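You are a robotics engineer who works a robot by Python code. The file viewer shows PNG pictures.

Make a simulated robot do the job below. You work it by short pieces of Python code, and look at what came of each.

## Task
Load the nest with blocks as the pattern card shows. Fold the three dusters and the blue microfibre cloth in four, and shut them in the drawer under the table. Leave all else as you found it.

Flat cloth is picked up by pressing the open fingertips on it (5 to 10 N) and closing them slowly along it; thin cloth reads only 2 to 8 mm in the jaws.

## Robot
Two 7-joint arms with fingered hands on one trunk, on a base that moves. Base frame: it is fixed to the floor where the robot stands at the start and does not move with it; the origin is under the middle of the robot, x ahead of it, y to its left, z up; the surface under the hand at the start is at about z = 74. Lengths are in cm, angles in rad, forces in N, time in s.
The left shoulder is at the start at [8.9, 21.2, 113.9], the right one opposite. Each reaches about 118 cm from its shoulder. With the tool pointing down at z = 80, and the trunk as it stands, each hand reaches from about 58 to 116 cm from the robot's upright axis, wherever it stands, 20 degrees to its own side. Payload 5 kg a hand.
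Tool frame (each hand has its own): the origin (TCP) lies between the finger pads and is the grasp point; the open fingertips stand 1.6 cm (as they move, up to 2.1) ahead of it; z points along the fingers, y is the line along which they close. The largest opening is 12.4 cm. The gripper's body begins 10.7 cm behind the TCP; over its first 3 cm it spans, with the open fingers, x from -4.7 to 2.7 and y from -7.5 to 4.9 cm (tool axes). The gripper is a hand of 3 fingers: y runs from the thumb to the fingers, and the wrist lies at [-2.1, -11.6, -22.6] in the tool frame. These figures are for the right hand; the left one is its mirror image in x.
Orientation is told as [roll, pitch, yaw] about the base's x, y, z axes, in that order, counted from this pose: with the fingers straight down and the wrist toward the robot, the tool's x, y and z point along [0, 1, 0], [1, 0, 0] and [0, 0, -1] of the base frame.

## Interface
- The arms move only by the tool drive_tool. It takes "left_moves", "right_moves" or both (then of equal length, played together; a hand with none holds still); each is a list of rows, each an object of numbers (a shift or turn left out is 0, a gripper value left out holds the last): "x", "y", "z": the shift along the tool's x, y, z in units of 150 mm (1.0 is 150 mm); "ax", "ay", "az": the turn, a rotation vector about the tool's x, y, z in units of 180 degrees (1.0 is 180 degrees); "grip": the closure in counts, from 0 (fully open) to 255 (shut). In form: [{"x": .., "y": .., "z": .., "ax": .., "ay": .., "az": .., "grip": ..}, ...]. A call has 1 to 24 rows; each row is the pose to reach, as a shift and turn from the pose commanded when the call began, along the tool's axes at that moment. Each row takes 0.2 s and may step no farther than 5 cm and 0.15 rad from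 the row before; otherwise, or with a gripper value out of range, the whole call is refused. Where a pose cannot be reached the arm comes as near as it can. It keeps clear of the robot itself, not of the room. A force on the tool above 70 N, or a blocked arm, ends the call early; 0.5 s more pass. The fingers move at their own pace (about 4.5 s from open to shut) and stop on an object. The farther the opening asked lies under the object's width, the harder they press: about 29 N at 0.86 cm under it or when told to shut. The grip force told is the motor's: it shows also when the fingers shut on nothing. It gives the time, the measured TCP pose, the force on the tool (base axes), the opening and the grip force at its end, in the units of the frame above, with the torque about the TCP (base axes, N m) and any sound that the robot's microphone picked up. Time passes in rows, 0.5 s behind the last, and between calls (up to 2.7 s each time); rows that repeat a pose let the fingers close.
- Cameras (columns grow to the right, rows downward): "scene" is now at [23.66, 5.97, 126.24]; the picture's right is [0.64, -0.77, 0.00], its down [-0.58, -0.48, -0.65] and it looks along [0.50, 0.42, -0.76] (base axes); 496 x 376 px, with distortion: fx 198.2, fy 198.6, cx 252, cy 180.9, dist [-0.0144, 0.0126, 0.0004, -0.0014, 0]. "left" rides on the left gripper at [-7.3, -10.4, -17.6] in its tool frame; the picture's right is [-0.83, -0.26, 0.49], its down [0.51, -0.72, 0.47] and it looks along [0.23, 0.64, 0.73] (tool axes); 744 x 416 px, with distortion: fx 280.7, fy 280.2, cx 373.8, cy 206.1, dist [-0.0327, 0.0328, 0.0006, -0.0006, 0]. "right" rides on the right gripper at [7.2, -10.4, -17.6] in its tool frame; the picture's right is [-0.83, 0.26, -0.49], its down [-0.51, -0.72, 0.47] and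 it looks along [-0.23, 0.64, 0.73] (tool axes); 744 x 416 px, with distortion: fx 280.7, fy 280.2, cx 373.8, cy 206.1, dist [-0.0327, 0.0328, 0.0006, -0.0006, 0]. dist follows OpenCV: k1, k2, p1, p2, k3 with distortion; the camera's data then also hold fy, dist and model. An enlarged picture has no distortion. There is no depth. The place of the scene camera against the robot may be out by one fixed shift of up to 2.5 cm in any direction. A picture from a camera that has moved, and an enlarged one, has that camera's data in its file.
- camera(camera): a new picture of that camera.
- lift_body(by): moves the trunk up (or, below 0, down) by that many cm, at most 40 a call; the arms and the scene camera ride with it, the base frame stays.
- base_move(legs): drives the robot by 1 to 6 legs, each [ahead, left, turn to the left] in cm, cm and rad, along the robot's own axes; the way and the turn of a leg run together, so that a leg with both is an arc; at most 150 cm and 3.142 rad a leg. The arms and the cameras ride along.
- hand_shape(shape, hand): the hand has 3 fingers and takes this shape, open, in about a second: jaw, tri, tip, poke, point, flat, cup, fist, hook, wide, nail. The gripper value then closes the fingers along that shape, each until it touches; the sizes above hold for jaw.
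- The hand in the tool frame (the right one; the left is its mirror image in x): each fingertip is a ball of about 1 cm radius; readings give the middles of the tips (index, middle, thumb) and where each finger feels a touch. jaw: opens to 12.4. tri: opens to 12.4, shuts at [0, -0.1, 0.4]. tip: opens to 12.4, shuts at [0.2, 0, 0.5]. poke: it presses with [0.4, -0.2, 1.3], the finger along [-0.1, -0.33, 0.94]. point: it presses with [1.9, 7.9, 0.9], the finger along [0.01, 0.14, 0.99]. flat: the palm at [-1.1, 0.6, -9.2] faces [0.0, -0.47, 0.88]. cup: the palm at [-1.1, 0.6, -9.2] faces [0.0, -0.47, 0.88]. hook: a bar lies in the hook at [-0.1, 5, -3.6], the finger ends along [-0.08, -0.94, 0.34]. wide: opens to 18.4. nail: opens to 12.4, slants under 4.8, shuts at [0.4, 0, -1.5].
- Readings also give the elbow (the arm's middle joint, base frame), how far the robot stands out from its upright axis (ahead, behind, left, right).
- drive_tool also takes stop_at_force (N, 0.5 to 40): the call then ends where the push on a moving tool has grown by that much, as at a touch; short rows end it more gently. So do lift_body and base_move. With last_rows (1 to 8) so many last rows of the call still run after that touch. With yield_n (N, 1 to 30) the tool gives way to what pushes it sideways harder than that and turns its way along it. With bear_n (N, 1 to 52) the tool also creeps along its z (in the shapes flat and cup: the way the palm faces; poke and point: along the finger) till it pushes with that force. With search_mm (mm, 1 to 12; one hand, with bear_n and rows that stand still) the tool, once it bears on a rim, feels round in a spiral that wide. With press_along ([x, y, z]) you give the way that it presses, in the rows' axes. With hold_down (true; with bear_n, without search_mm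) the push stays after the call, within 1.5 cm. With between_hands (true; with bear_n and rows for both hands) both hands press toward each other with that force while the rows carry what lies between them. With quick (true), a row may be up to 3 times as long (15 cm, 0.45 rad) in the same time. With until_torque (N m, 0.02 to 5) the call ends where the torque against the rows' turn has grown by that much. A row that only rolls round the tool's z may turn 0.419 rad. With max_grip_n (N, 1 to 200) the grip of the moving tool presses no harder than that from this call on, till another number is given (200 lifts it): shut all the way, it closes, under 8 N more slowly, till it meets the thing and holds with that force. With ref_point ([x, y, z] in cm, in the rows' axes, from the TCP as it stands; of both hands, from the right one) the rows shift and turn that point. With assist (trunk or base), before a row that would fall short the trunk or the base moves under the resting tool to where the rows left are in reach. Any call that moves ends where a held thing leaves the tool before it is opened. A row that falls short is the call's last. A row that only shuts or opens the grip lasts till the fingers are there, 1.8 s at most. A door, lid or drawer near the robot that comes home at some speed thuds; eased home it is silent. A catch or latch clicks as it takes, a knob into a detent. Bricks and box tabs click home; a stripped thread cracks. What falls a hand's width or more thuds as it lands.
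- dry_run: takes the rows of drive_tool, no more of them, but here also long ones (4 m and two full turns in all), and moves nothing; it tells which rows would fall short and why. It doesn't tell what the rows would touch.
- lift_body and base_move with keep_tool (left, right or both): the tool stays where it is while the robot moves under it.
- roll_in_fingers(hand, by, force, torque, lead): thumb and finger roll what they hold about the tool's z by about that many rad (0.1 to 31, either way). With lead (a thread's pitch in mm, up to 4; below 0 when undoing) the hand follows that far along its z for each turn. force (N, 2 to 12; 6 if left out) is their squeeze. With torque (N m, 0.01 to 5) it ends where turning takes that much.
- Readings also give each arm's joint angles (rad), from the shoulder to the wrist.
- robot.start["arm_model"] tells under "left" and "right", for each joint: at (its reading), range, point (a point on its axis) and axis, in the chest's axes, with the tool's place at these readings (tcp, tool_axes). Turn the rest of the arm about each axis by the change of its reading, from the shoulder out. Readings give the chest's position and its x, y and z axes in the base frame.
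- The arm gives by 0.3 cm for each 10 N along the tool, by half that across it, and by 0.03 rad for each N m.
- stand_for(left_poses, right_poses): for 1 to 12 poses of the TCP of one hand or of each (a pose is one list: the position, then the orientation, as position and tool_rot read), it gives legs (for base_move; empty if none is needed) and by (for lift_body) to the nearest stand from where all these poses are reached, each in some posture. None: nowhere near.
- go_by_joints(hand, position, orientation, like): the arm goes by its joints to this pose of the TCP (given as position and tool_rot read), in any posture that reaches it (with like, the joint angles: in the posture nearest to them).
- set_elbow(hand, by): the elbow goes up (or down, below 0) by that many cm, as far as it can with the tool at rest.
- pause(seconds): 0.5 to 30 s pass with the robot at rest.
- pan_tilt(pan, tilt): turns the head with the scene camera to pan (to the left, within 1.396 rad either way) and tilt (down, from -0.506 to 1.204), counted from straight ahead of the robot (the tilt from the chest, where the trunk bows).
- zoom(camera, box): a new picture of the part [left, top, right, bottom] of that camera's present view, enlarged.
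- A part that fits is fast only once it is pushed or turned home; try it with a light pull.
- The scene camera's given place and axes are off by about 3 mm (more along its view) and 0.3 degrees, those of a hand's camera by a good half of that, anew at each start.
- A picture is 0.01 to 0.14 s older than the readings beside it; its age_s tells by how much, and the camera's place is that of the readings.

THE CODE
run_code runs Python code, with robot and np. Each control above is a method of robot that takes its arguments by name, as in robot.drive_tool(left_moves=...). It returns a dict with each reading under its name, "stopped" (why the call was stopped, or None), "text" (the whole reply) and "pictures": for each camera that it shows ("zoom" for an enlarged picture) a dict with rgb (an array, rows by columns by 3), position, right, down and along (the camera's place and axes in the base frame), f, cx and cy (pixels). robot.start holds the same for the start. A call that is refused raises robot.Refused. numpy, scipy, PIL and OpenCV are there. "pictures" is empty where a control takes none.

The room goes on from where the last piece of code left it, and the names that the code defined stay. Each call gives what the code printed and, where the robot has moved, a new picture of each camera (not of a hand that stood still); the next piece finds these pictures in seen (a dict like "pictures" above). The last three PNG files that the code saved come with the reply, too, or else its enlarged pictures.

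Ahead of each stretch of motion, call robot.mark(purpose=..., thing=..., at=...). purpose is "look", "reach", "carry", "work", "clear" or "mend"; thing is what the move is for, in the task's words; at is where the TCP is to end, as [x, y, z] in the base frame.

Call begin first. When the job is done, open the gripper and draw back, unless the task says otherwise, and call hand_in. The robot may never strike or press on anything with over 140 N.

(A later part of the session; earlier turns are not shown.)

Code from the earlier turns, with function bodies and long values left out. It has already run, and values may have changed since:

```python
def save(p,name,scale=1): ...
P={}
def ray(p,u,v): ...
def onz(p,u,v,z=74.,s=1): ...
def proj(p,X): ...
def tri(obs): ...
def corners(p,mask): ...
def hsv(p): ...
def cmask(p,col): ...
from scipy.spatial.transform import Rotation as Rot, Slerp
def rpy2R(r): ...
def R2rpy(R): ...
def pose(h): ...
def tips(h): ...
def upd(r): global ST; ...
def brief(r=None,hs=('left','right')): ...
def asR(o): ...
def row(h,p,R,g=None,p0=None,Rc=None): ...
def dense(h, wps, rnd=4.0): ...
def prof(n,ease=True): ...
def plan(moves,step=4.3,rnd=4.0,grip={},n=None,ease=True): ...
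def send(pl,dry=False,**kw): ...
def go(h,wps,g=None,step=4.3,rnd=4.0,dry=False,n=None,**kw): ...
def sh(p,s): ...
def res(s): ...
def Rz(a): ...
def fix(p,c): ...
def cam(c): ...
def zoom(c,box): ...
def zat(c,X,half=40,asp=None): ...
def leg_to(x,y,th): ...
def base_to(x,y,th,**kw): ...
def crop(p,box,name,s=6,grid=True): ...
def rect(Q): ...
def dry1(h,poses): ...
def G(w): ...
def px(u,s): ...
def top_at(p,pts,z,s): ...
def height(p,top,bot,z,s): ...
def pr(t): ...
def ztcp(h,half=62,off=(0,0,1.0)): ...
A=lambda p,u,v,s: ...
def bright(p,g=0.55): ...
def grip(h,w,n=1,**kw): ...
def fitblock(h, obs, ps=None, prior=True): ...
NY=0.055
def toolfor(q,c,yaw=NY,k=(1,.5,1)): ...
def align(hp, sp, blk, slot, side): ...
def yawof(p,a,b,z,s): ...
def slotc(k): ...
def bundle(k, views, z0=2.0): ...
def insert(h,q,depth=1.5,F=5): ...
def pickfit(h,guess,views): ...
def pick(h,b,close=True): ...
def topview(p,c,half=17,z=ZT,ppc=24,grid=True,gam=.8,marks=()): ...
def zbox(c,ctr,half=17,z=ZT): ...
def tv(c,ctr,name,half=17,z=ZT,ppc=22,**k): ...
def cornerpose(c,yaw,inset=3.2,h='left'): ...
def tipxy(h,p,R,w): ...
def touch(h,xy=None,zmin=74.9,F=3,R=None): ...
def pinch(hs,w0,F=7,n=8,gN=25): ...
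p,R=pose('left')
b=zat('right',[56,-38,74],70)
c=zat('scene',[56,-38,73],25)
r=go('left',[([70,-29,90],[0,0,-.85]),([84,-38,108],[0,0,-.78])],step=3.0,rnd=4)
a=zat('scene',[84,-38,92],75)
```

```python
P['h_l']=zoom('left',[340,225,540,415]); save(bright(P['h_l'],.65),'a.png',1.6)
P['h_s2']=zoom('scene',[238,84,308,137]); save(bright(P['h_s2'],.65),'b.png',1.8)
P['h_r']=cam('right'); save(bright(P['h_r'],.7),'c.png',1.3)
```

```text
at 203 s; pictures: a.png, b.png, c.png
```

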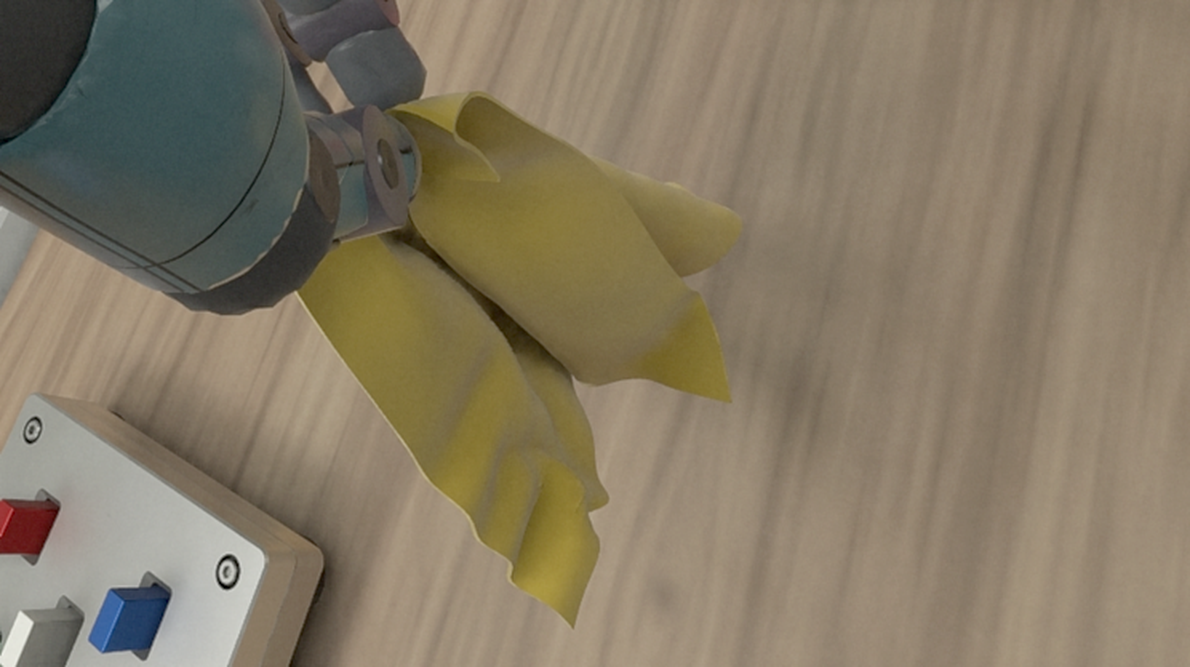

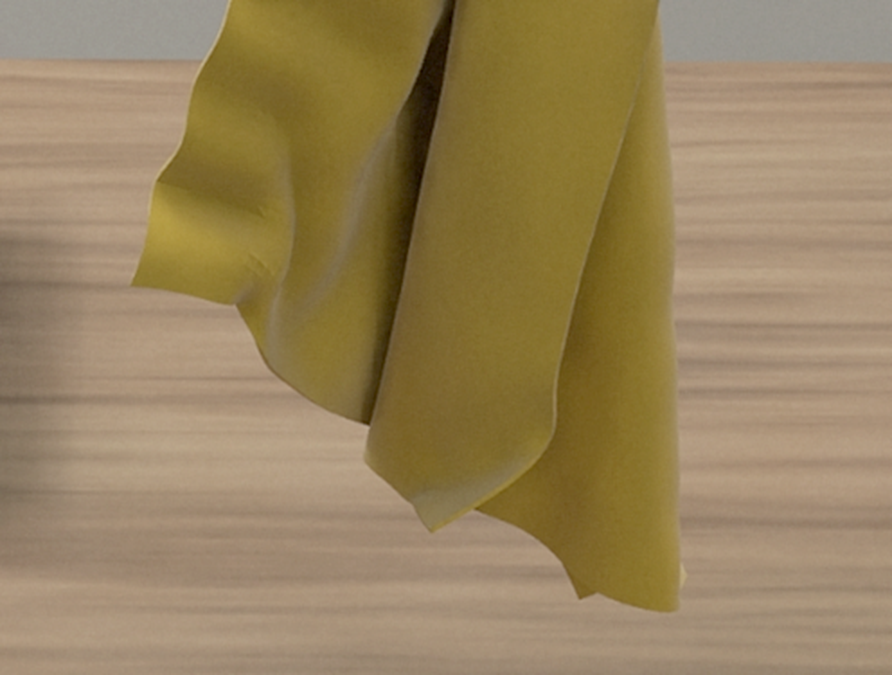

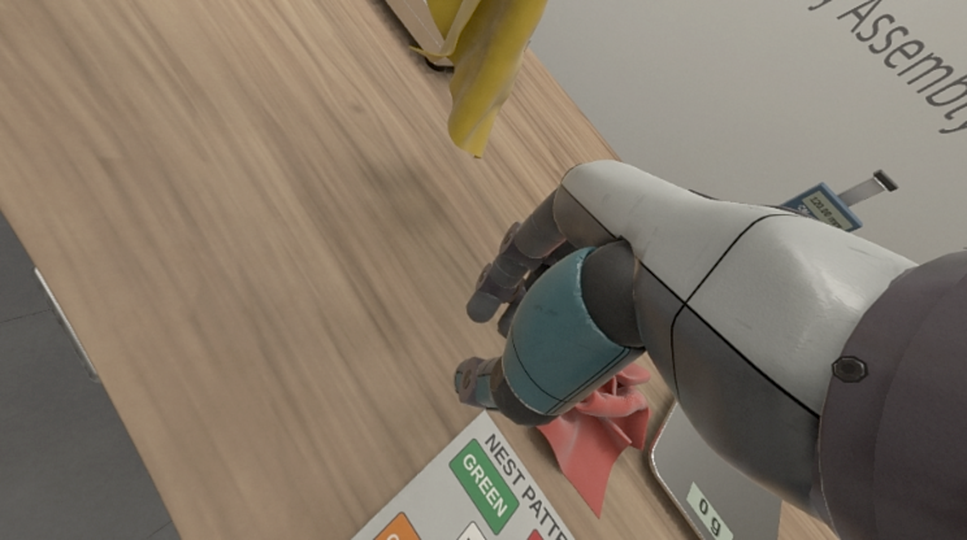

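```python
print('tip',tri([A(P['h_l'],732,402,1.6),A(P['h_s2'],432,532,1.8)]),tri([A(P['h_l'],732,402,1.6),A(P['h_s2'],432,532,1.8),A(P['h_r'],408,46,1.3)]))
print('FL',tri([A(P['h_l'],574,629,1.6),A(P['h_s2'],131,285,1.8)]))
def curve3(pa,ca,sa,pb,cb,sb):
    cb=np.array(cb,float); t=np.linspace(0,len(cb)-1,300); D=np.stack([np.interp(t,np.arange(len(cb)),cb[:,i]) for i in(0,1)],1)
    for u,v in ca:
        T=[tri([A(pa,u,v,sa),A(pb,x,y,sb)]) for x,y in D]; e=[a[1][0] for a in T]; i=int(np.argmin(e)); print((u,v),T[i][0].round(2),round(e[i],2),D[i].round())
P['h_r2']=zoom('right',[290,0,430,130]); save(bright(P['h_r2'],.65),'a.png',1.6)
P['h_l3']=zoom('left',[340,225,540,415]); P['h_s3']=zoom('scene',[238,84,308,137])
print(np.abs(P['h_l3']['rgb'].astype(int)-P['h_l']['rgb']).mean())
```

```text
tip (array([ 79.988, -36.119,  88.13 ]), [0.28289744678044504, 0.28289744678045403]) (array([ 79.731, -36.04 ,  88.348]), [0.40215592939137396, 0.22137944799323933, 0.2255309265349838])
FL (array([ 80.915, -28.781,  93.776]), [0.2069341182519932, 0.2069341182519983])
1.8537052078767093
at 203 s; pictures: a.png
```

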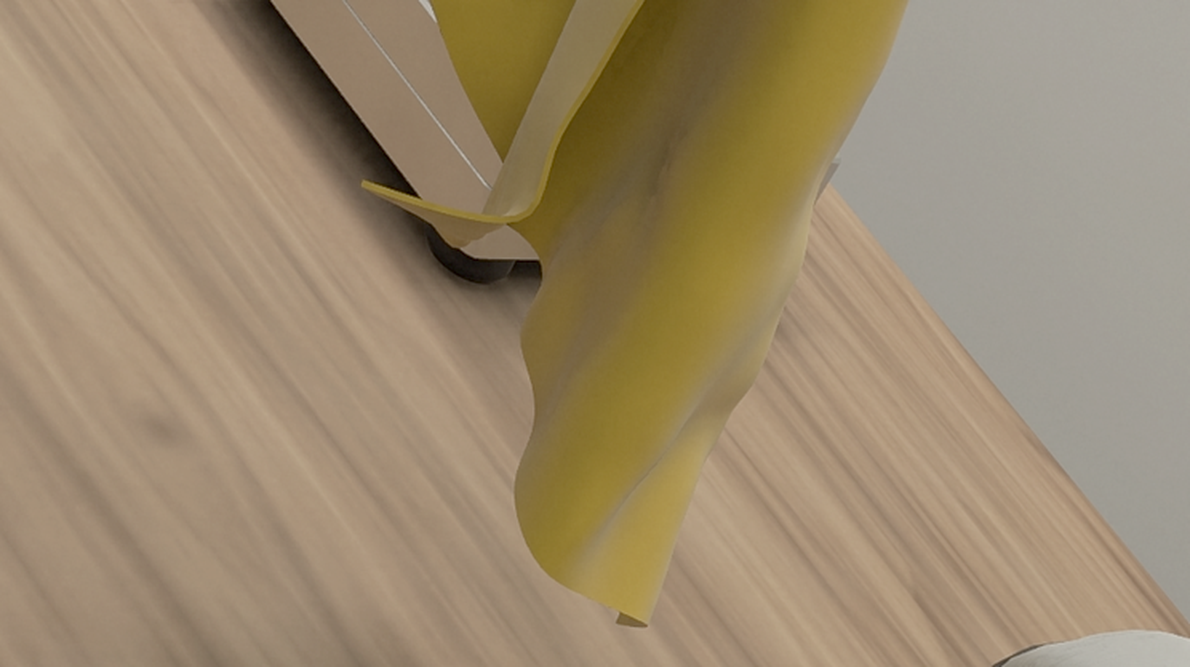

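```python
edge_r=[(362,183),(430,207),(500,220),(530,210),(545,175),(560,130),(595,70),(640,0)]
edge_s=[(432,532),(475,508),(520,475),(550,440),(555,390),(570,330),(590,255),(612,175),(635,95),(658,15)]
curve3(P['h_r2'],edge_r,1.6,P['h_s2'],edge_s,1.8)
print('left side of strip'); curve3(P['h_s2'],[(368,460),(385,365),(420,195)],1.8,P['h_l'],[(640,378),(590,384),(560,360),(500,305),(440,250),(410,210)],1.6)
print('flute bottom',tri([A(P['h_l'],742,222,1.6),A(P['h_s2'],665,610,1.8),A(P['h_r2'],530,540,1.6)]))
print('flute right side'); curve3(P['h_s2'],[(678,500),(675,350),(672,200)],1.8,P['h_r2'],[(545,560),(600,430),(680,260),(790,20)],1.6)
```

```text
(362, 183) [ 79.73 -35.82  88.27] 0.05 [432. 532.]
(430, 207) [ 80.42 -36.98  88.7 ] 0.0 [481. 503.]
(500, 220) [ 81.13 -38.08  89.35] 0.0 [530. 464.]
(530, 210) [ 81.29 -38.51  89.93] 0.0 [550. 439.]
(545, 175) [ 81.29 -38.49  90.63] 0.0 [553. 414.]
(560, 130) [ 81.18 -38.47  91.49] 0.0 [556. 384.]
(595, 70) [ 81.21 -38.6   92.7 ] 0.01 [568. 337.]
(640, 0) [ 81.3  -38.78  94.06] 0.0 [583. 281.]
left side of strip
(368, 460) [ 85.29 -34.61  86.44] 0.28 [590. 384.]
(385, 365) [ 84.01 -34.76  90.03] 0.21 [590. 384.]
(420, 195) [ 82.04 -35.04  95.57] 0.05 [590. 384.]
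flute bottom (array([ 81.869, -42.28 ,  84.923]), [0.6266824851711728, 0.3113076499983569, 0.35467213559560257])
flute right side
(678, 500) [ 81.99 -41.91  87.87] 0.0 [601. 428.]
(675, 350) [ 82.35 -41.26  91.76] 0.01 [693. 232.]
(672, 200) [ 82.65 -40.66  95.27] 0.02 [790.  20.]
at 203 s; pictures: none, as the robot has not moved
```

```python
rim_s=[(680,608),(665,611),(630,604),(597,593),(575,580),(562,552),(540,533),(510,519),(478,510)]
curve3(P['h_r2'],[(600,603),(545,570),(518,520),(517,470),(535,415),(522,345),(540,285),(535,250),(515,228)],1.6,P['h_s2'],rim_s,1.8)
print('left cam rim'); curve3(P['h_l'],[(742,222),(730,247),(705,268),(685,277)],1.6,P['h_r2'],[(600,603),(545,570),(518,520),(517,470),(535,415),(522,345),(540,285),(535,250),(515,228)],1.6)
print('FR',tri([A(P['h_s2'],581,599,1.8),A(P['h_r2'],617,623,1.6)]))
print('strip lower rim'); curve3(P['h_l'],[(732,402),(690,392),(645,378),(590,384)],1.6,P['h_s2'],[(432,532),(412,503),(385,480),(366,460)],1.8)
```

```text
(600, 603) [ 86.34 -41.3   81.61] 0.0 [610. 597.]
(545, 570) [ 82.42 -42.18  84.18] 0.03 [665. 611.]
(518, 520) [ 81.9  -41.28  84.76] 0.0 [634. 605.]
(517, 470) [ 82.89 -39.83  84.71] 0.0 [576. 581.]
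(535, 415) [ 83.56 -39.01  85.48] 0.0 [547. 539.]
(522, 345) [ 84.17 -37.27  85.83] 0.0 [480. 510.]
(540, 285) [ 83.64 -37.16  86.87] 0.53 [478. 510.]
(535, 250) [ 82.99 -37.12  87.53] 0.69 [478. 510.]
(515, 228) [ 82.28 -37.06  87.97] 0.65 [478. 510.]
left cam rim
(742, 222) [ 82.32 -42.89  84.54] 0.01 [566. 583.]
(730, 247) [ 82.63 -41.89  83.98] 0.0 [542. 565.]
(705, 268) [ 83.48 -40.84  83.29] 0.0 [534. 549.]
(685, 277) [ 84.36 -40.3   82.51] 0.0 [536. 553.]
FR (array([ 88.383, -40.781,  79.982]), [0.0045859368840111625, 0.004585936884005154])
strip lower rim
(732, 402) [ 79.99 -36.12  88.13] 0.28 [432. 532.]
(690, 392) [ 81.66 -36.04  86.93] 0.1 [432. 532.]
(645, 378) [ 83.65 -35.93  85.68] 0.0 [428. 526.]
(590, 384) [ 85.55 -34.88  85.64] 0.0 [387. 482.]
at 203 s; pictures: none, as the robot has not moved
```

```python
def frame(z,y):
    z=np.array(z,float); z/=np.linalg.norm(z); y=np.array(y,float); y-=z*(y@z); y/=np.linalg.norm(y); return np.stack([np.cross(y,z),y,z],1)
RA=frame([.5,.73,-.47],[.82,-.55,-.08]); Q=np.array([81.9,-36.8,90.0]); TA=Q-.85*RA[:,1]-.45*RA[:,2]
print(R2rpy(RA),TA)
wp=[([73,-50,93],Slerp([0,1],Rot.from_matrix([pose('right')[1],RA]))(.7).as_matrix()),(TA-4.5*RA[:,2],RA)]
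d=go('right',wp+[(TA,RA)],dry=True)
if 'every row' in d['text']:
    robot.mark(purpose='reach',thing='yellow duster, second corner',at=list(TA))
    r=go('right',wp,g=G(2.3),step=3.6); brief()
    P['a_r']=ztcp('right',120,(0,0,4)); save(bright(P['a_r'],.7),'a.png',1.4)
    P['a_s']=zat('scene',Q,35); save(bright(P['a_s'],.65),'b.png',1.6)
    P['a_l']=zat('left',Q,90); save(bright(P['a_l'],.65),'c.png',1.3)
```

```text
[ 1.082  0.059 -0.632] [ 80.991 -36.627  90.261]
every row is in reach
right fingertips at the last pose, as now bent (base frame): [[83.3, -37.3, 90.7], [82.5, -38.1, 88.5], [79.3, -35.1, 90.3]]
left p [84.04, -37.94, 108.05] rot [0.005, -0.005, -0.781] F [0.1, -0.3, 0.2] w 0.78 gf 15.3 elb [55.32, 1.49, 106.19]
right p [78.75, -39.91, 92.41] rot [1.085, 0.061, -0.63] F [0.7, -0.4, 0.2] w 2.38 gf 0.1 elb [44.21, -92.51, 105.29]
  > right joints allow a turn about the tool's z of: [1.396, -1.571]
t 206.4 base [3.49, -36.37, 0.058] chest [10.29, -35.8, 114.77]
at 207 s; pictures: scene, right, a.png, b.png, c.png
```

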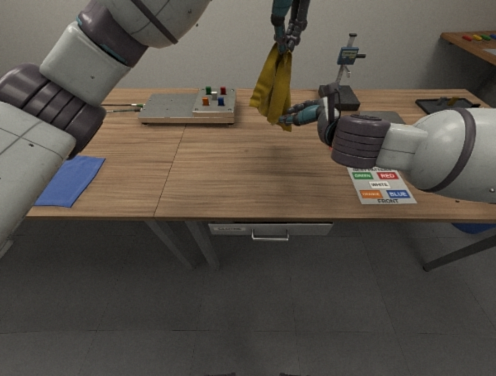

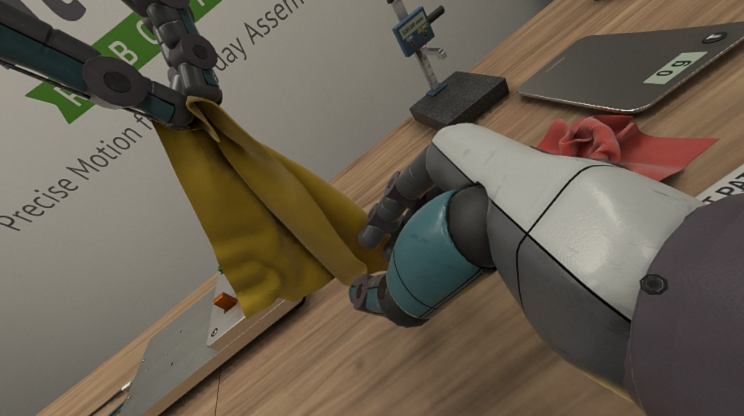

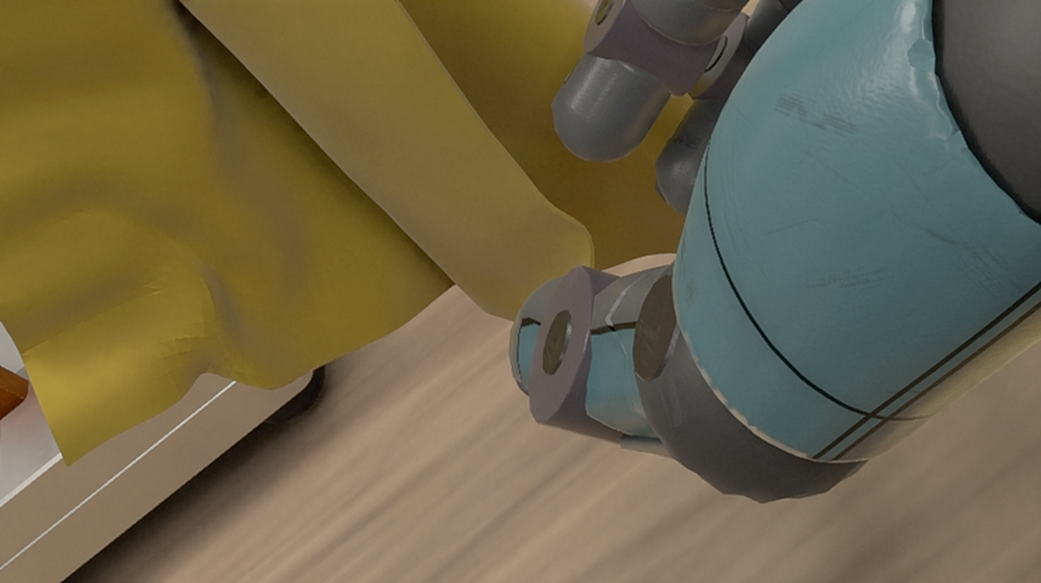

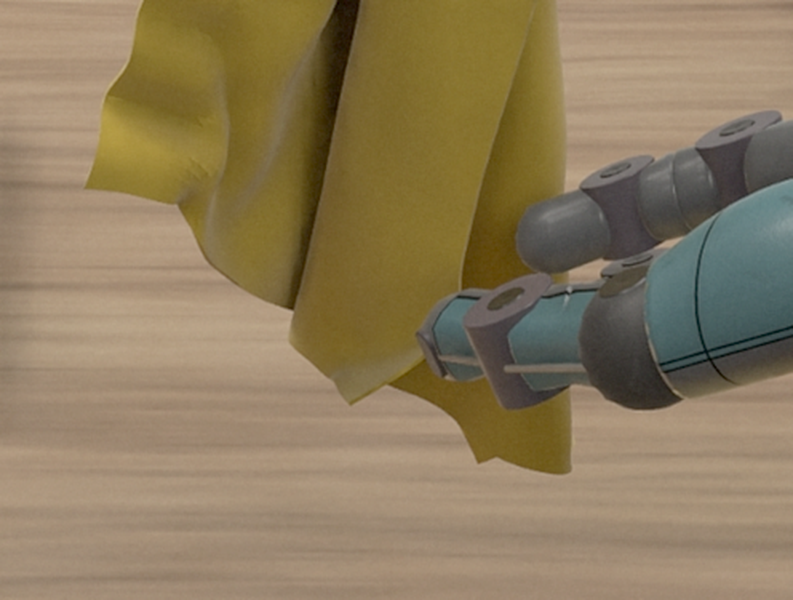

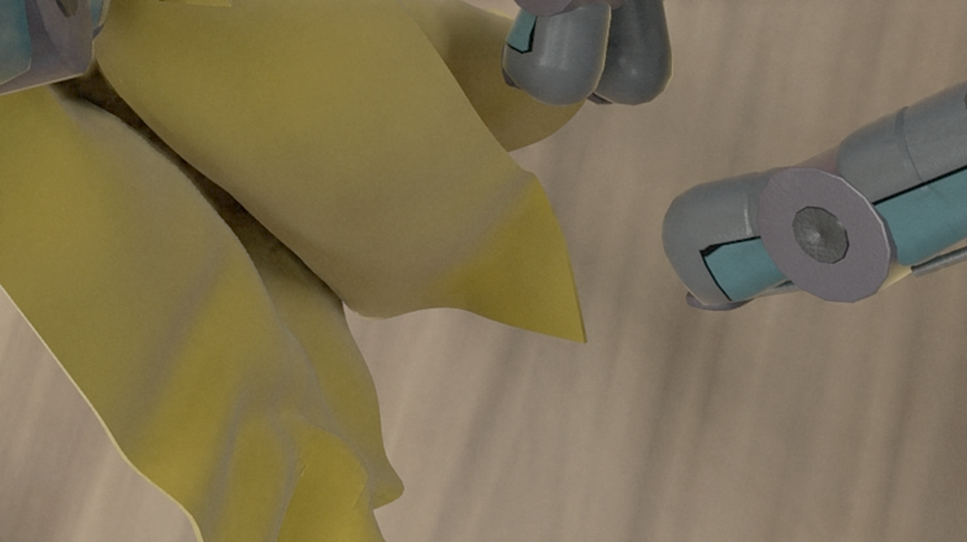

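```python
TB=TA+.35*RA[:,1]
r=go('right',[(TB-2.5*RA[:,2],RA),(TB+.2*RA[:,2],RA)],step=1.2,rnd=.5); brief(hs=['right'])
save(bright(ztcp('right',100,(0,0,1)),.65),'a.png',1.2)
save(bright(zat('scene',Q,30),.65),'b.png',1.5)
save(bright(zat('left',Q,80),.65),'c.png',1.2)
```

```text
right p [81.36, -36.7, 90.08] rot [1.079, 0.054, -0.628] F [0.4, -0.4, -0.1] w 2.38 gf 0.0 elb [46.69, -89.2, 102.41]
  > right joints allow a turn about the tool's z of: [1.571, -1.571]
t 208.8 base [3.49, -36.37, 0.058] chest [10.28, -35.82, 114.82]
at 210 s; pictures: scene, right, a.png, b.png, c.png
```

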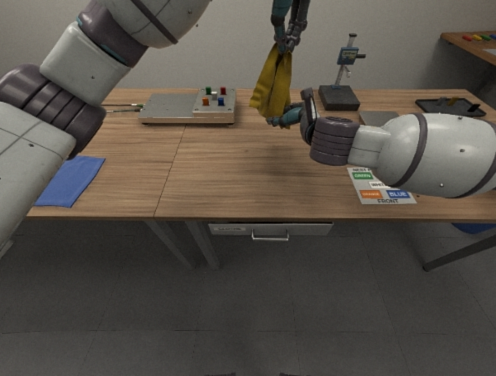

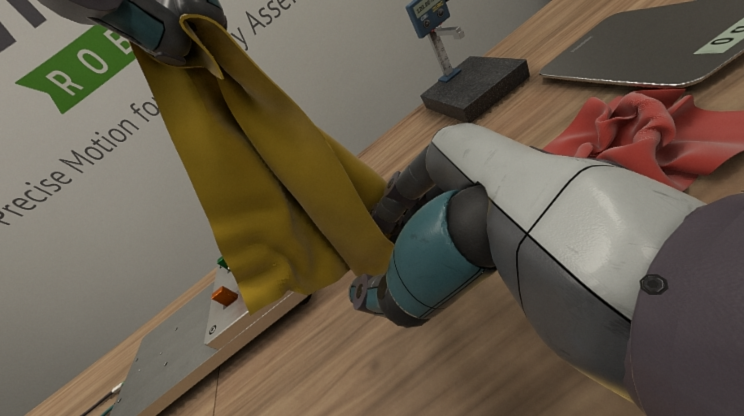

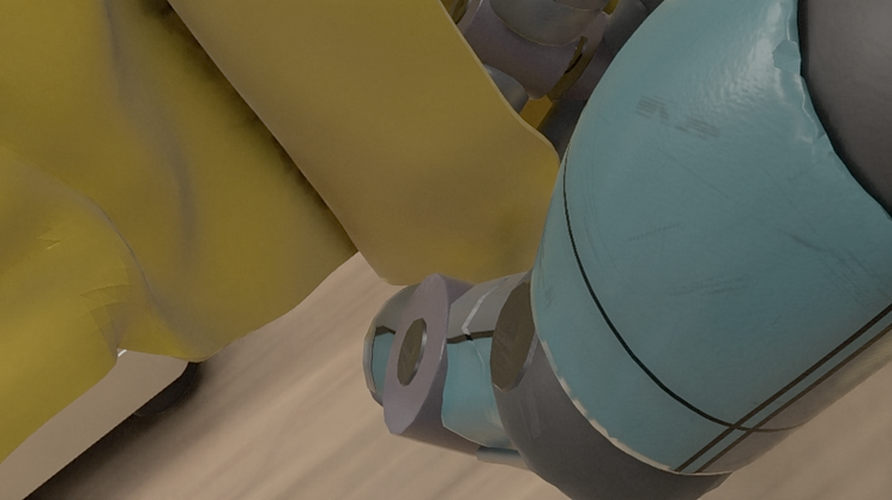

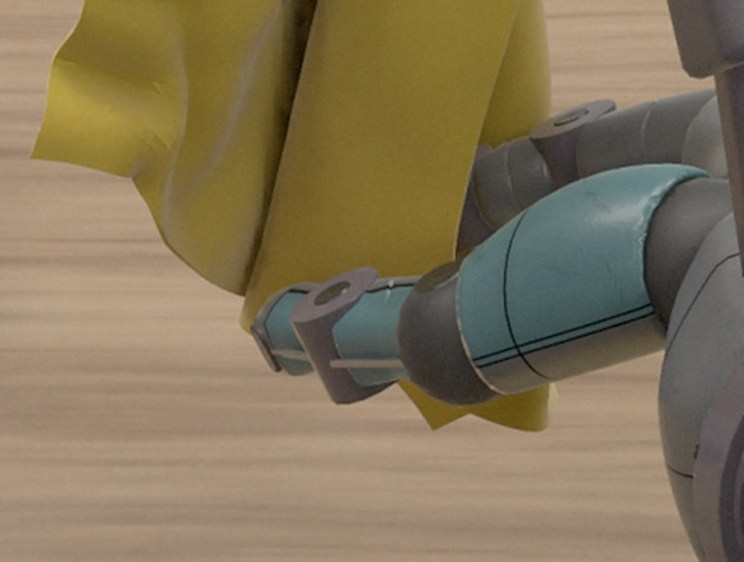

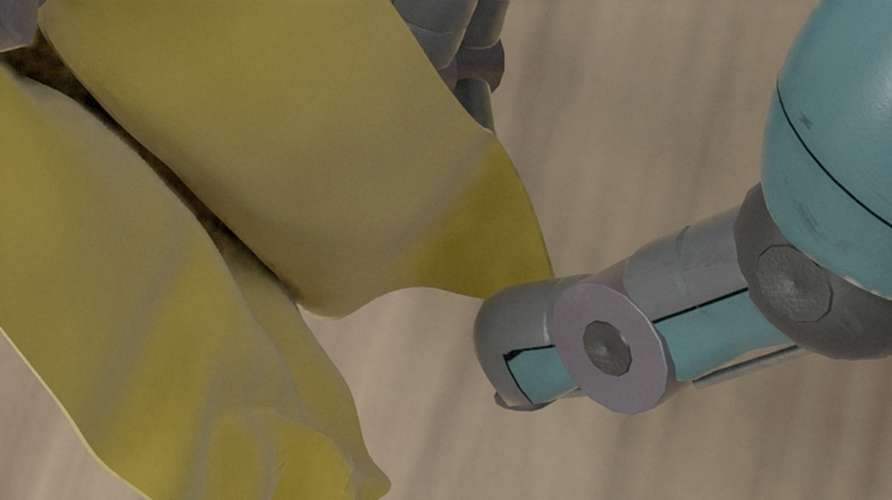

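```python
p,R=pose('right')
r=send({'right':[(p+.25*R[:,1],R,G(1.0)),(p+.5*R[:,1],R,255),(p+.5*R[:,1],R,255),(p+.5*R[:,1],R,255)]},max_grip_n=15)
r=grip('right',0,1); brief(hs=['right']); print(r['right_fingertips'])
save(bright(zat('left',Q,80),.65),'c.png',1.2)
def two(pl,Rl,pr_,Rr,n,dist=None,ease=True):
    # rotate the line between the hands about its moving midpoint
    a,Ra=pose('left'); b,Rb=pose('right'); m0=(a+b)/2; m1=(np.array(pl)+pr_)/2; d0=a-b; d1=np.array(pl)-pr_
    l0,l1=np.linalg.norm(d0),np.linalg.norm(d1); ax=np.cross(d0,d1); an=np.arctan2(np.linalg.norm(ax),d0@d1); ax/=max(1e-9,np.linalg.norm(ax))
    SL=Slerp([0,1],Rot.from_matrix([Ra,Rl])); SR=Slerp([0,1],Rot.from_matrix([Rb,Rr])); out={'left':[],'right':[]}
    for s in np.minimum(prof(n,ease),1):
        d=Rot.from_rotvec(ax*an*s).apply(d0/l0)*(l0+(l1-l0)*s-0.8*np.sin(np.pi*s)); m=m0+(m1-m0)*s
        out['left'].append((m+d/2,SL(s).as_matrix(),None)); out['right'].append((m-d/2,SR(s).as_matrix(),None))
    return out
print(np.linalg.norm(pose('left')[0]-pose('right')[0]))
ey=np.array([-np.sin(NY),np.cos(NY),0]); ex=np.array([np.cos(NY),np.sin(NY),0])
M=np.array([66,-36,101.]); pl=two(M+8.75*ey,rpy2R([0,0,-.5]),M-8.75*ey,rpy2R([0.05,0,.35]),16)
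d=send(pl,dry=True)
```

```text
right p [81.73, -37.04, 90.1] rot [1.079, 0.054, -0.628] F [0.4, -0.2, 0.0] w 0.0 gf 15.2 elb [46.6, -89.39, 102.41]
  > left_mean force: [0.02, -0.24, 0.16]
  > right_mean force: [0.46, -0.25, 0.05]
  > right joints allow a turn about the tool's z of: [1.571, -1.571]
t 212.9 base [3.49, -36.37, 0.058] chest [10.27, -35.82, 114.82]
[[1.02, 0.43, 0.5], [-1.56, 0.39, 0.48], [-0.01, -1.07, 0.5]]
18.130030336433535
every row is in reach
left fingertips at the last pose, as now bent (base frame): [[66.0, -28.5, 100.7], [67.0, -26.3, 100.8], [64.8, -26.9, 101.0]]
right fingertips at the last pose, as now bent (base frame): [[66.5, -43.5, 100.6], [67.4, -45.9, 100.4], [65.5, -45.0, 100.5]]
at 214 s; pictures: scene, right, c.png
```

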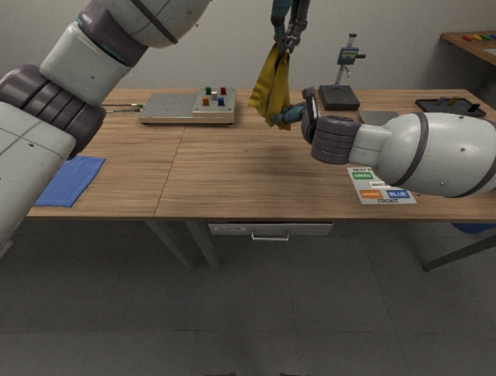

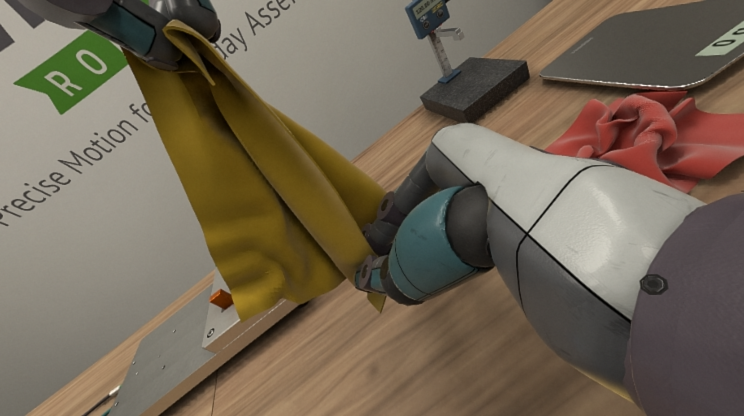

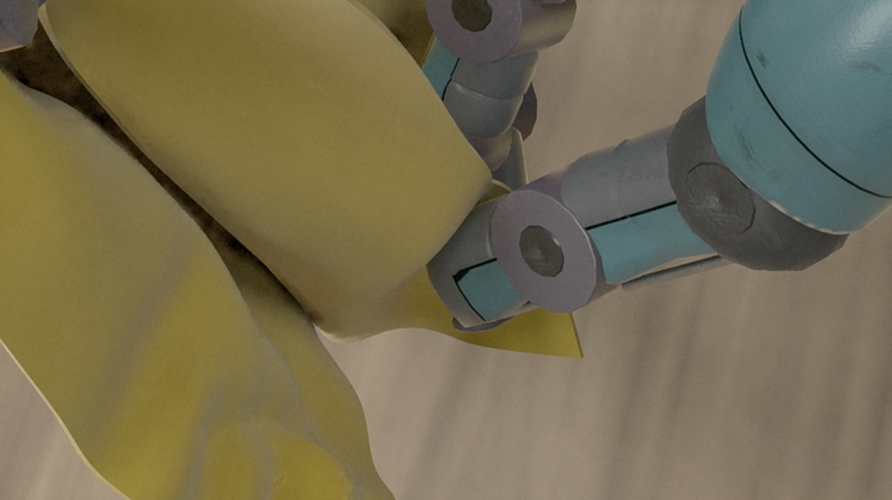

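```python
robot.mark(purpose='work',thing='yellow duster, spread it',at=list(M))
r=send(pl); brief()
P['hang_s']=zoom('scene',[170,20,330,200]); save(bright(P['hang_s'],.7),'a.png',1.8)
```

```text
left p [65.42, -27.33, 101.14] rot [-0.007, 0.004, -0.505] F [0.0, -2.9, 0.9] w 0.78 gf 15.5 elb [45.09, 15.79, 99.79]
right p [66.48, -44.64, 101.04] rot [0.051, 0.003, 0.344] F [0.6, 2.5, -0.4] w 0.0 gf 14.8 elb [42.7, -93.61, 122.4]
  > left joints allow a turn about the tool's z of: [3.665, -2.443]
  > right joints allow a turn about the tool's z of: [2.269, -3.84]
t 217.7 base [3.49, -36.37, 0.058] chest [10.29, -35.83, 114.74]
at 218 s; pictures: scene, right, left, a.png
```

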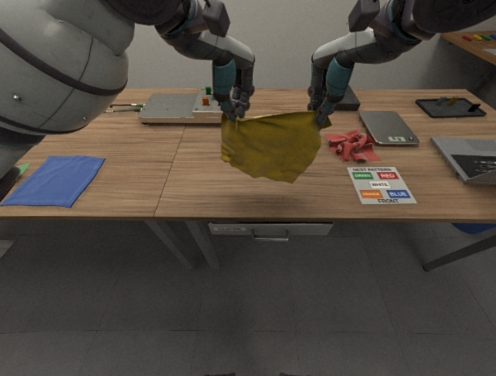

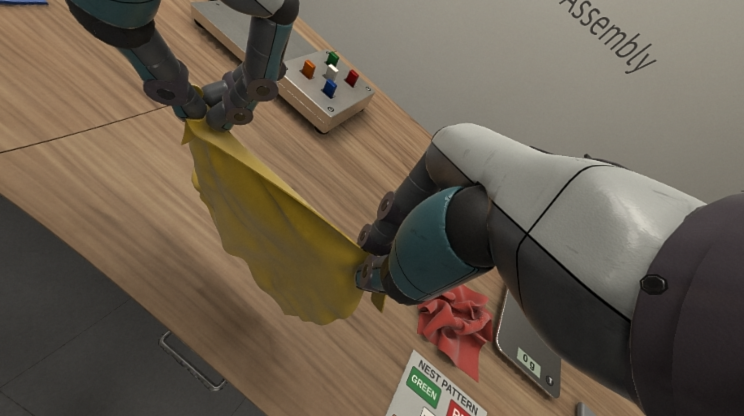

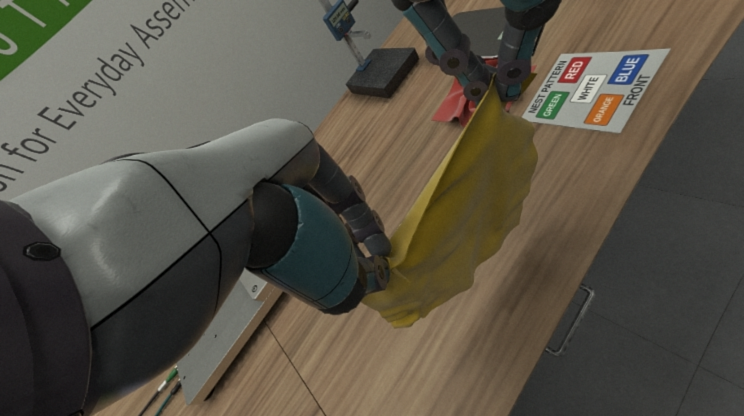

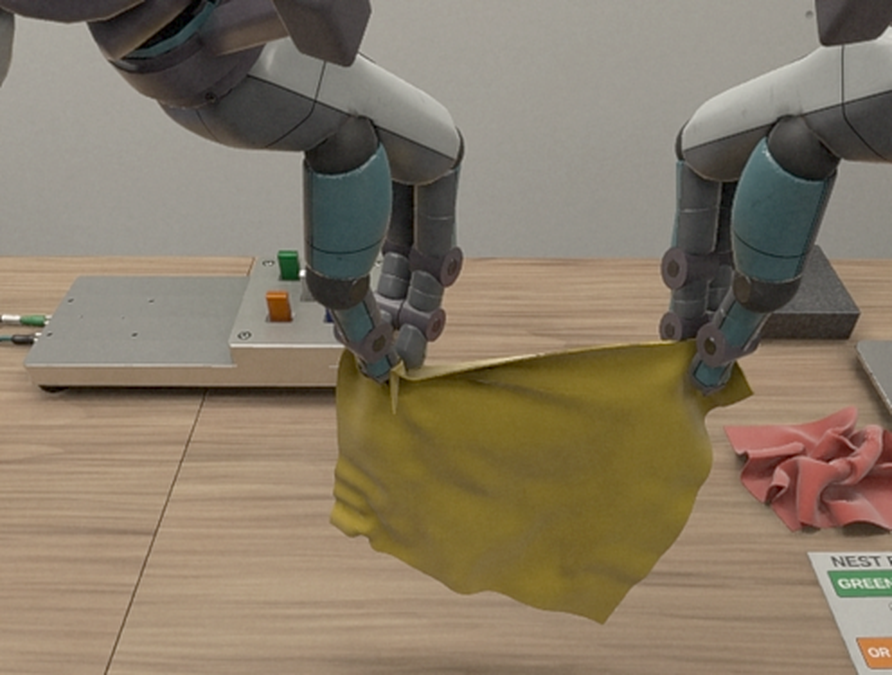

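```python
P['hang_r']=zoom('right',[150,90,420,345]); save(bright(P['hang_r'],.65),'a.png',1.6)
P['hang_l']=zoom('left',[330,60,600,345]); save(bright(P['hang_l'],.65),'b.png',1.6)
for nm,(u,v) in dict(FL=(330,520),FR=(603,624)).items():
    X=np.array([onz(P['hang_s'],px(u,1.8),px(v,1.8),z) for z in (77,79,81,83,85,87)])
    print(nm,X.round(1).tolist(),'\n r',(proj(P['hang_r'],X)*1.6).round().tolist(),'\n l',(proj(P['hang_l'],X)*1.6).round().tolist())
```

```text
FL [[76.0, -18.8, 77.0], [74.1, -19.3, 79.0], [72.1, -19.9, 81.0], [70.1, -20.5, 83.0], [68.2, -21.1, 85.0], [66.2, -21.7, 87.0]] 
 r [[451.0, 197.0], [431.0, 197.0], [408.0, 198.0], [382.0, 198.0], [351.0, 199.0], [315.0, 200.0]] 
 l [[381.0, 606.0], [390.0, 614.0], [401.0, 622.0], [413.0, 631.0], [427.0, 642.0], [444.0, 655.0]]
FR [[65.6, -42.7, 77.0], [64.1, -42.3, 79.0], [62.5, -41.9, 81.0], [61.0, -41.5, 83.0], [59.5, -41.0, 85.0], [57.9, -40.6, 87.0]] 
 r [[592.0, 593.0], [571.0, 603.0], [547.0, 615.0], [520.0, 629.0], [487.0, 644.0], [448.0, 663.0]] 
 l [[715.0, 398.0], [733.0, 401.0], [753.0, 405.0], [777.0, 410.0], [804.0, 415.0], [836.0, 421.0]]
at 222 s; pictures: a.png, b.png
```

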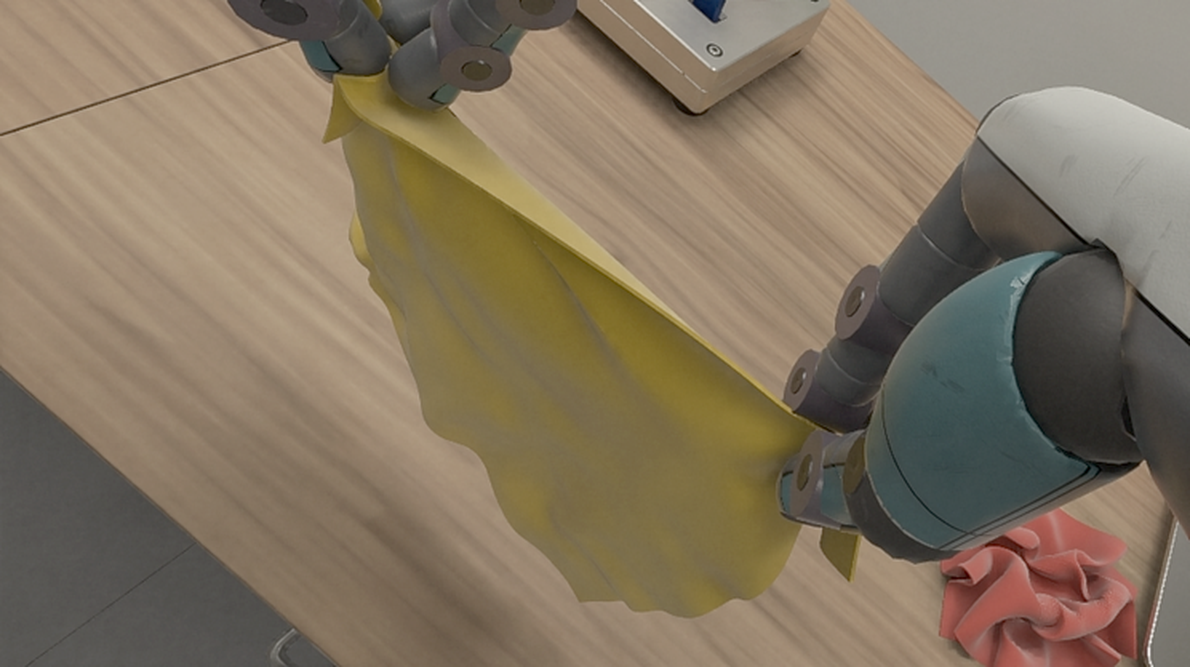

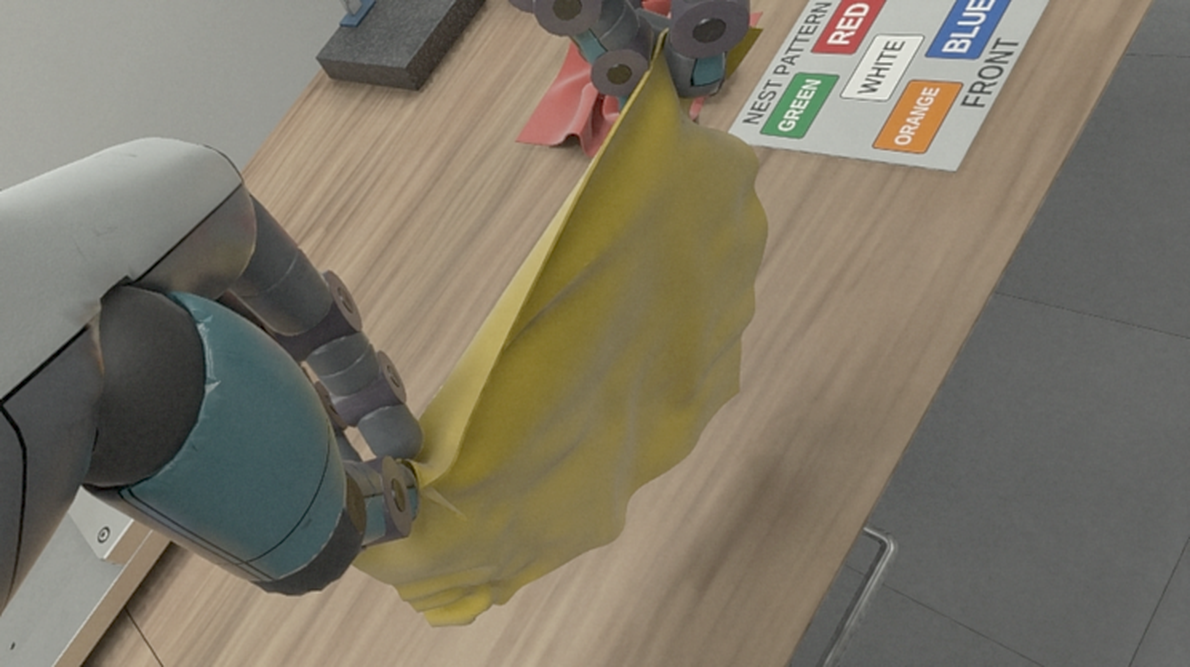

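```python
def W2(x,z,y0): return np.array([x,y0+np.tan(NY)*(x-66),z])
def pairpath(pts,yc,half,Rl,Rr):
    # pts: list of (xr,zr,dx,dz): right hand x,z and left hand's offset
    L=[];Rr_=[]
    for i,(x,z,dx,dz) in enumerate(pts):
        m=W2(x,z,yc); Rr_.append((m-half*ey,Rr[i] if isinstance(Rr,list) else Rr)); L.append((m+half*ey+dx*ex+[0,0,dz],Rl[i] if isinstance(Rl,list) else Rl))
    return L,Rr_
def sync(L,Rw,step=2.0,rnd=2):
    # both hands pass their waypoints together
    a,Ra=pose('left'); b,Rb=pose('right')
    PL=np.array([a]+[w[0] for w in L]); PR=np.array([b]+[w[0] for w in Rw])
    RLs=Rot.from_matrix([Ra]+[asR(w[1]) for w in L]); RRs=Rot.from_matrix([Rb]+[asR(w[1]) for w in Rw])
    seg=np.maximum.reduce([np.linalg.norm(np.diff(PL,axis=0),axis=1),np.linalg.norm(np.diff(PR,axis=0),axis=1),(RLs[:-1].inv()*RLs[1:]).magnitude()*step/.13,(RRs[:-1].inv()*RRs[1:]).magnitude()*step/.13])+1e-6
    c=np.r_[0,np.cumsum(seg)]; n=1
    while np.max(np.diff(np.r_[0,prof(n)]))*c[-1]>step: n+=1
    out={'left':[],'right':[]}
    for s in np.minimum(prof(n),1)*c[-1]:
        w=min(rnd,s,c[-1]-s); ss=np.clip(np.linspace(s-w,s+w,11),0,c[-1])
        for h,Pp,Rs in (('left',PL,RLs),('right',PR,RRs)):
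            out[h].append((np.array([np.interp(ss,c,Pp[:,i]).mean() for i in range(3)]),Slerp(c,Rs)(min(s,c[-1])).as_matrix(),None))
    return out
robot.mark(purpose='work',thing='yellow duster, first fold',at=[78,-44,83])
Rl=rpy2R([0,0,-.55]); Rr=rpy2R([0,0,.35])
L,Rw=pairpath([(62.5,100,0,-4.2),(63.5,96.8,0,-4.2),(78.5,83,0,-4.2)],-36,8.3,Rl,Rr)
pl=sync(L,Rw,1.8,1.5); r=send(pl); brief()
P['y5']=tv('scene',(70,-36),'a.png',16,ppc=23)
```

```text
left p [78.07, -26.98, 78.88] rot [-0.003, 0.0, -0.549] F [0.1, -3.9, 2.1] w 0.78 gf 15.2 elb [41.6, 13.82, 90.69]
right p [78.96, -43.44, 82.91] rot [0.003, 0.0, 0.351] F [0.7, 3.7, -1.6] w 0.0 gf 14.8 elb [49.41, -88.2, 114.89]
  > left joints allow a turn about the tool's z of: [3.316, -1.222]
  > right joints allow a turn about the tool's z of: [2.094, -3.665]
t 226.0 base [3.49, -36.37, 0.058] chest [10.24, -35.81, 115.0]
at 226 s; pictures: scene, right, left, a.png
```

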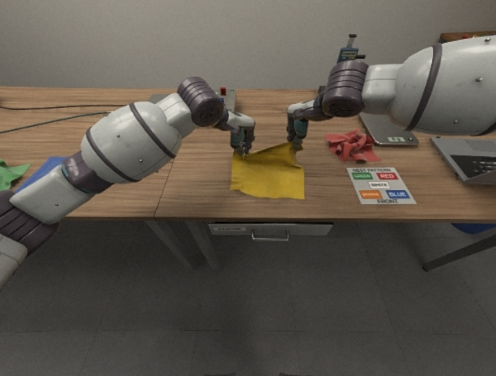

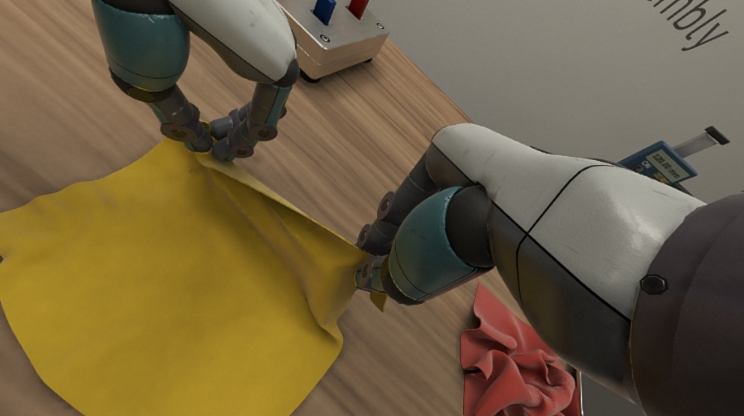

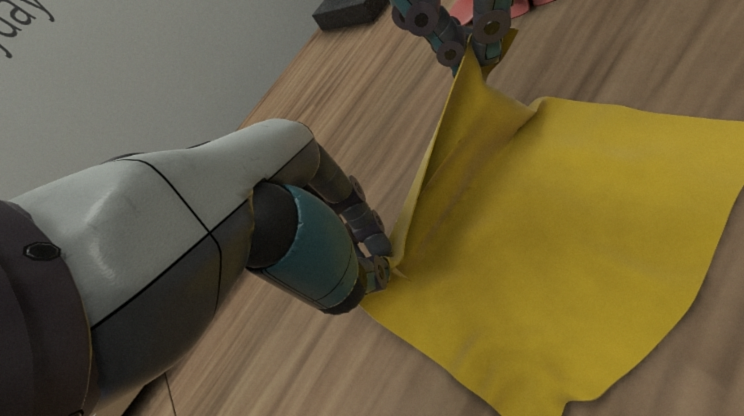

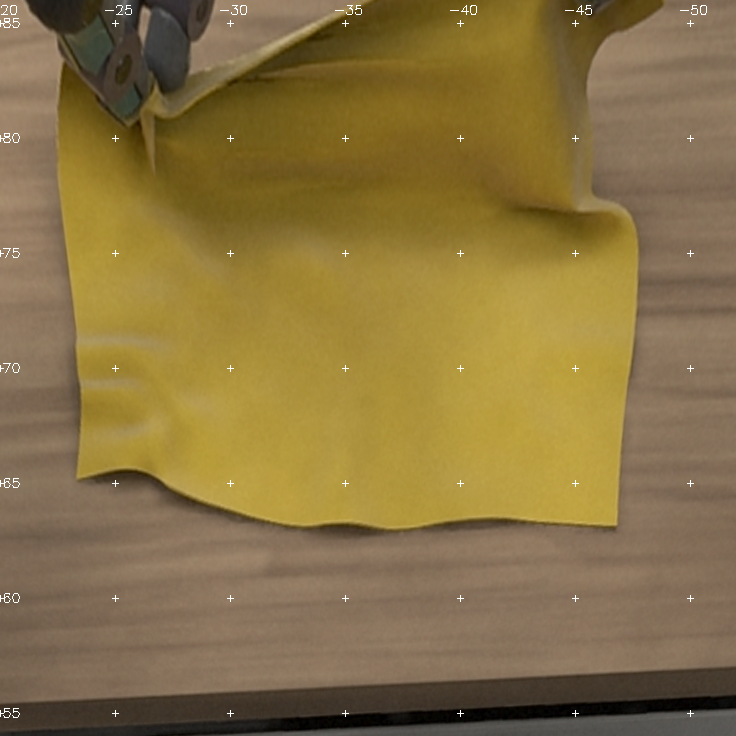

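```python
Lw=[([74.5,-27.0,80.2],[0,0,-.65]),([71,-27.0,79.3],[0,0,-.8]),([68.6,-27.1,77.3],[0,0,-.9])]
Rw=[([74,-43.2,83.3],[0,0,.3]),([68.7,-43.3,81],[0,0,.25]),([65.2,-43.4,77.4],[0,0,.2])]
r=send(sync(Lw,Rw,1.5,1.5)); brief()
P['y6']=tv('scene',(69,-35),'a.png',16,ppc=23)
save(bright(cam('right'),.75),'b.png',1.3); save(bright(cam('left'),.75),'c.png',1.3)
```

```text
left p [68.63, -26.96, 77.17] rot [0.006, 0.002, -0.897] F [0.3, -1.2, 0.8] w 0.78 gf 14.7 elb [37.29, 18.3, 90.9]
right p [65.19, -43.52, 77.44] rot [0.002, -0.004, 0.204] F [0.6, 0.9, -0.1] w 0.0 gf 14.8 elb [47.39, -90.4, 111.0]
  > left joints allow a turn about the tool's z of: [3.316, -1.396]
  > right joints allow a turn about the tool's z of: [1.571, -4.189]
t 228.9 base [3.49, -36.37, 0.058] chest [10.27, -35.82, 114.74]
at 231 s; pictures: scene, right, left, a.png, b.png, c.png
```

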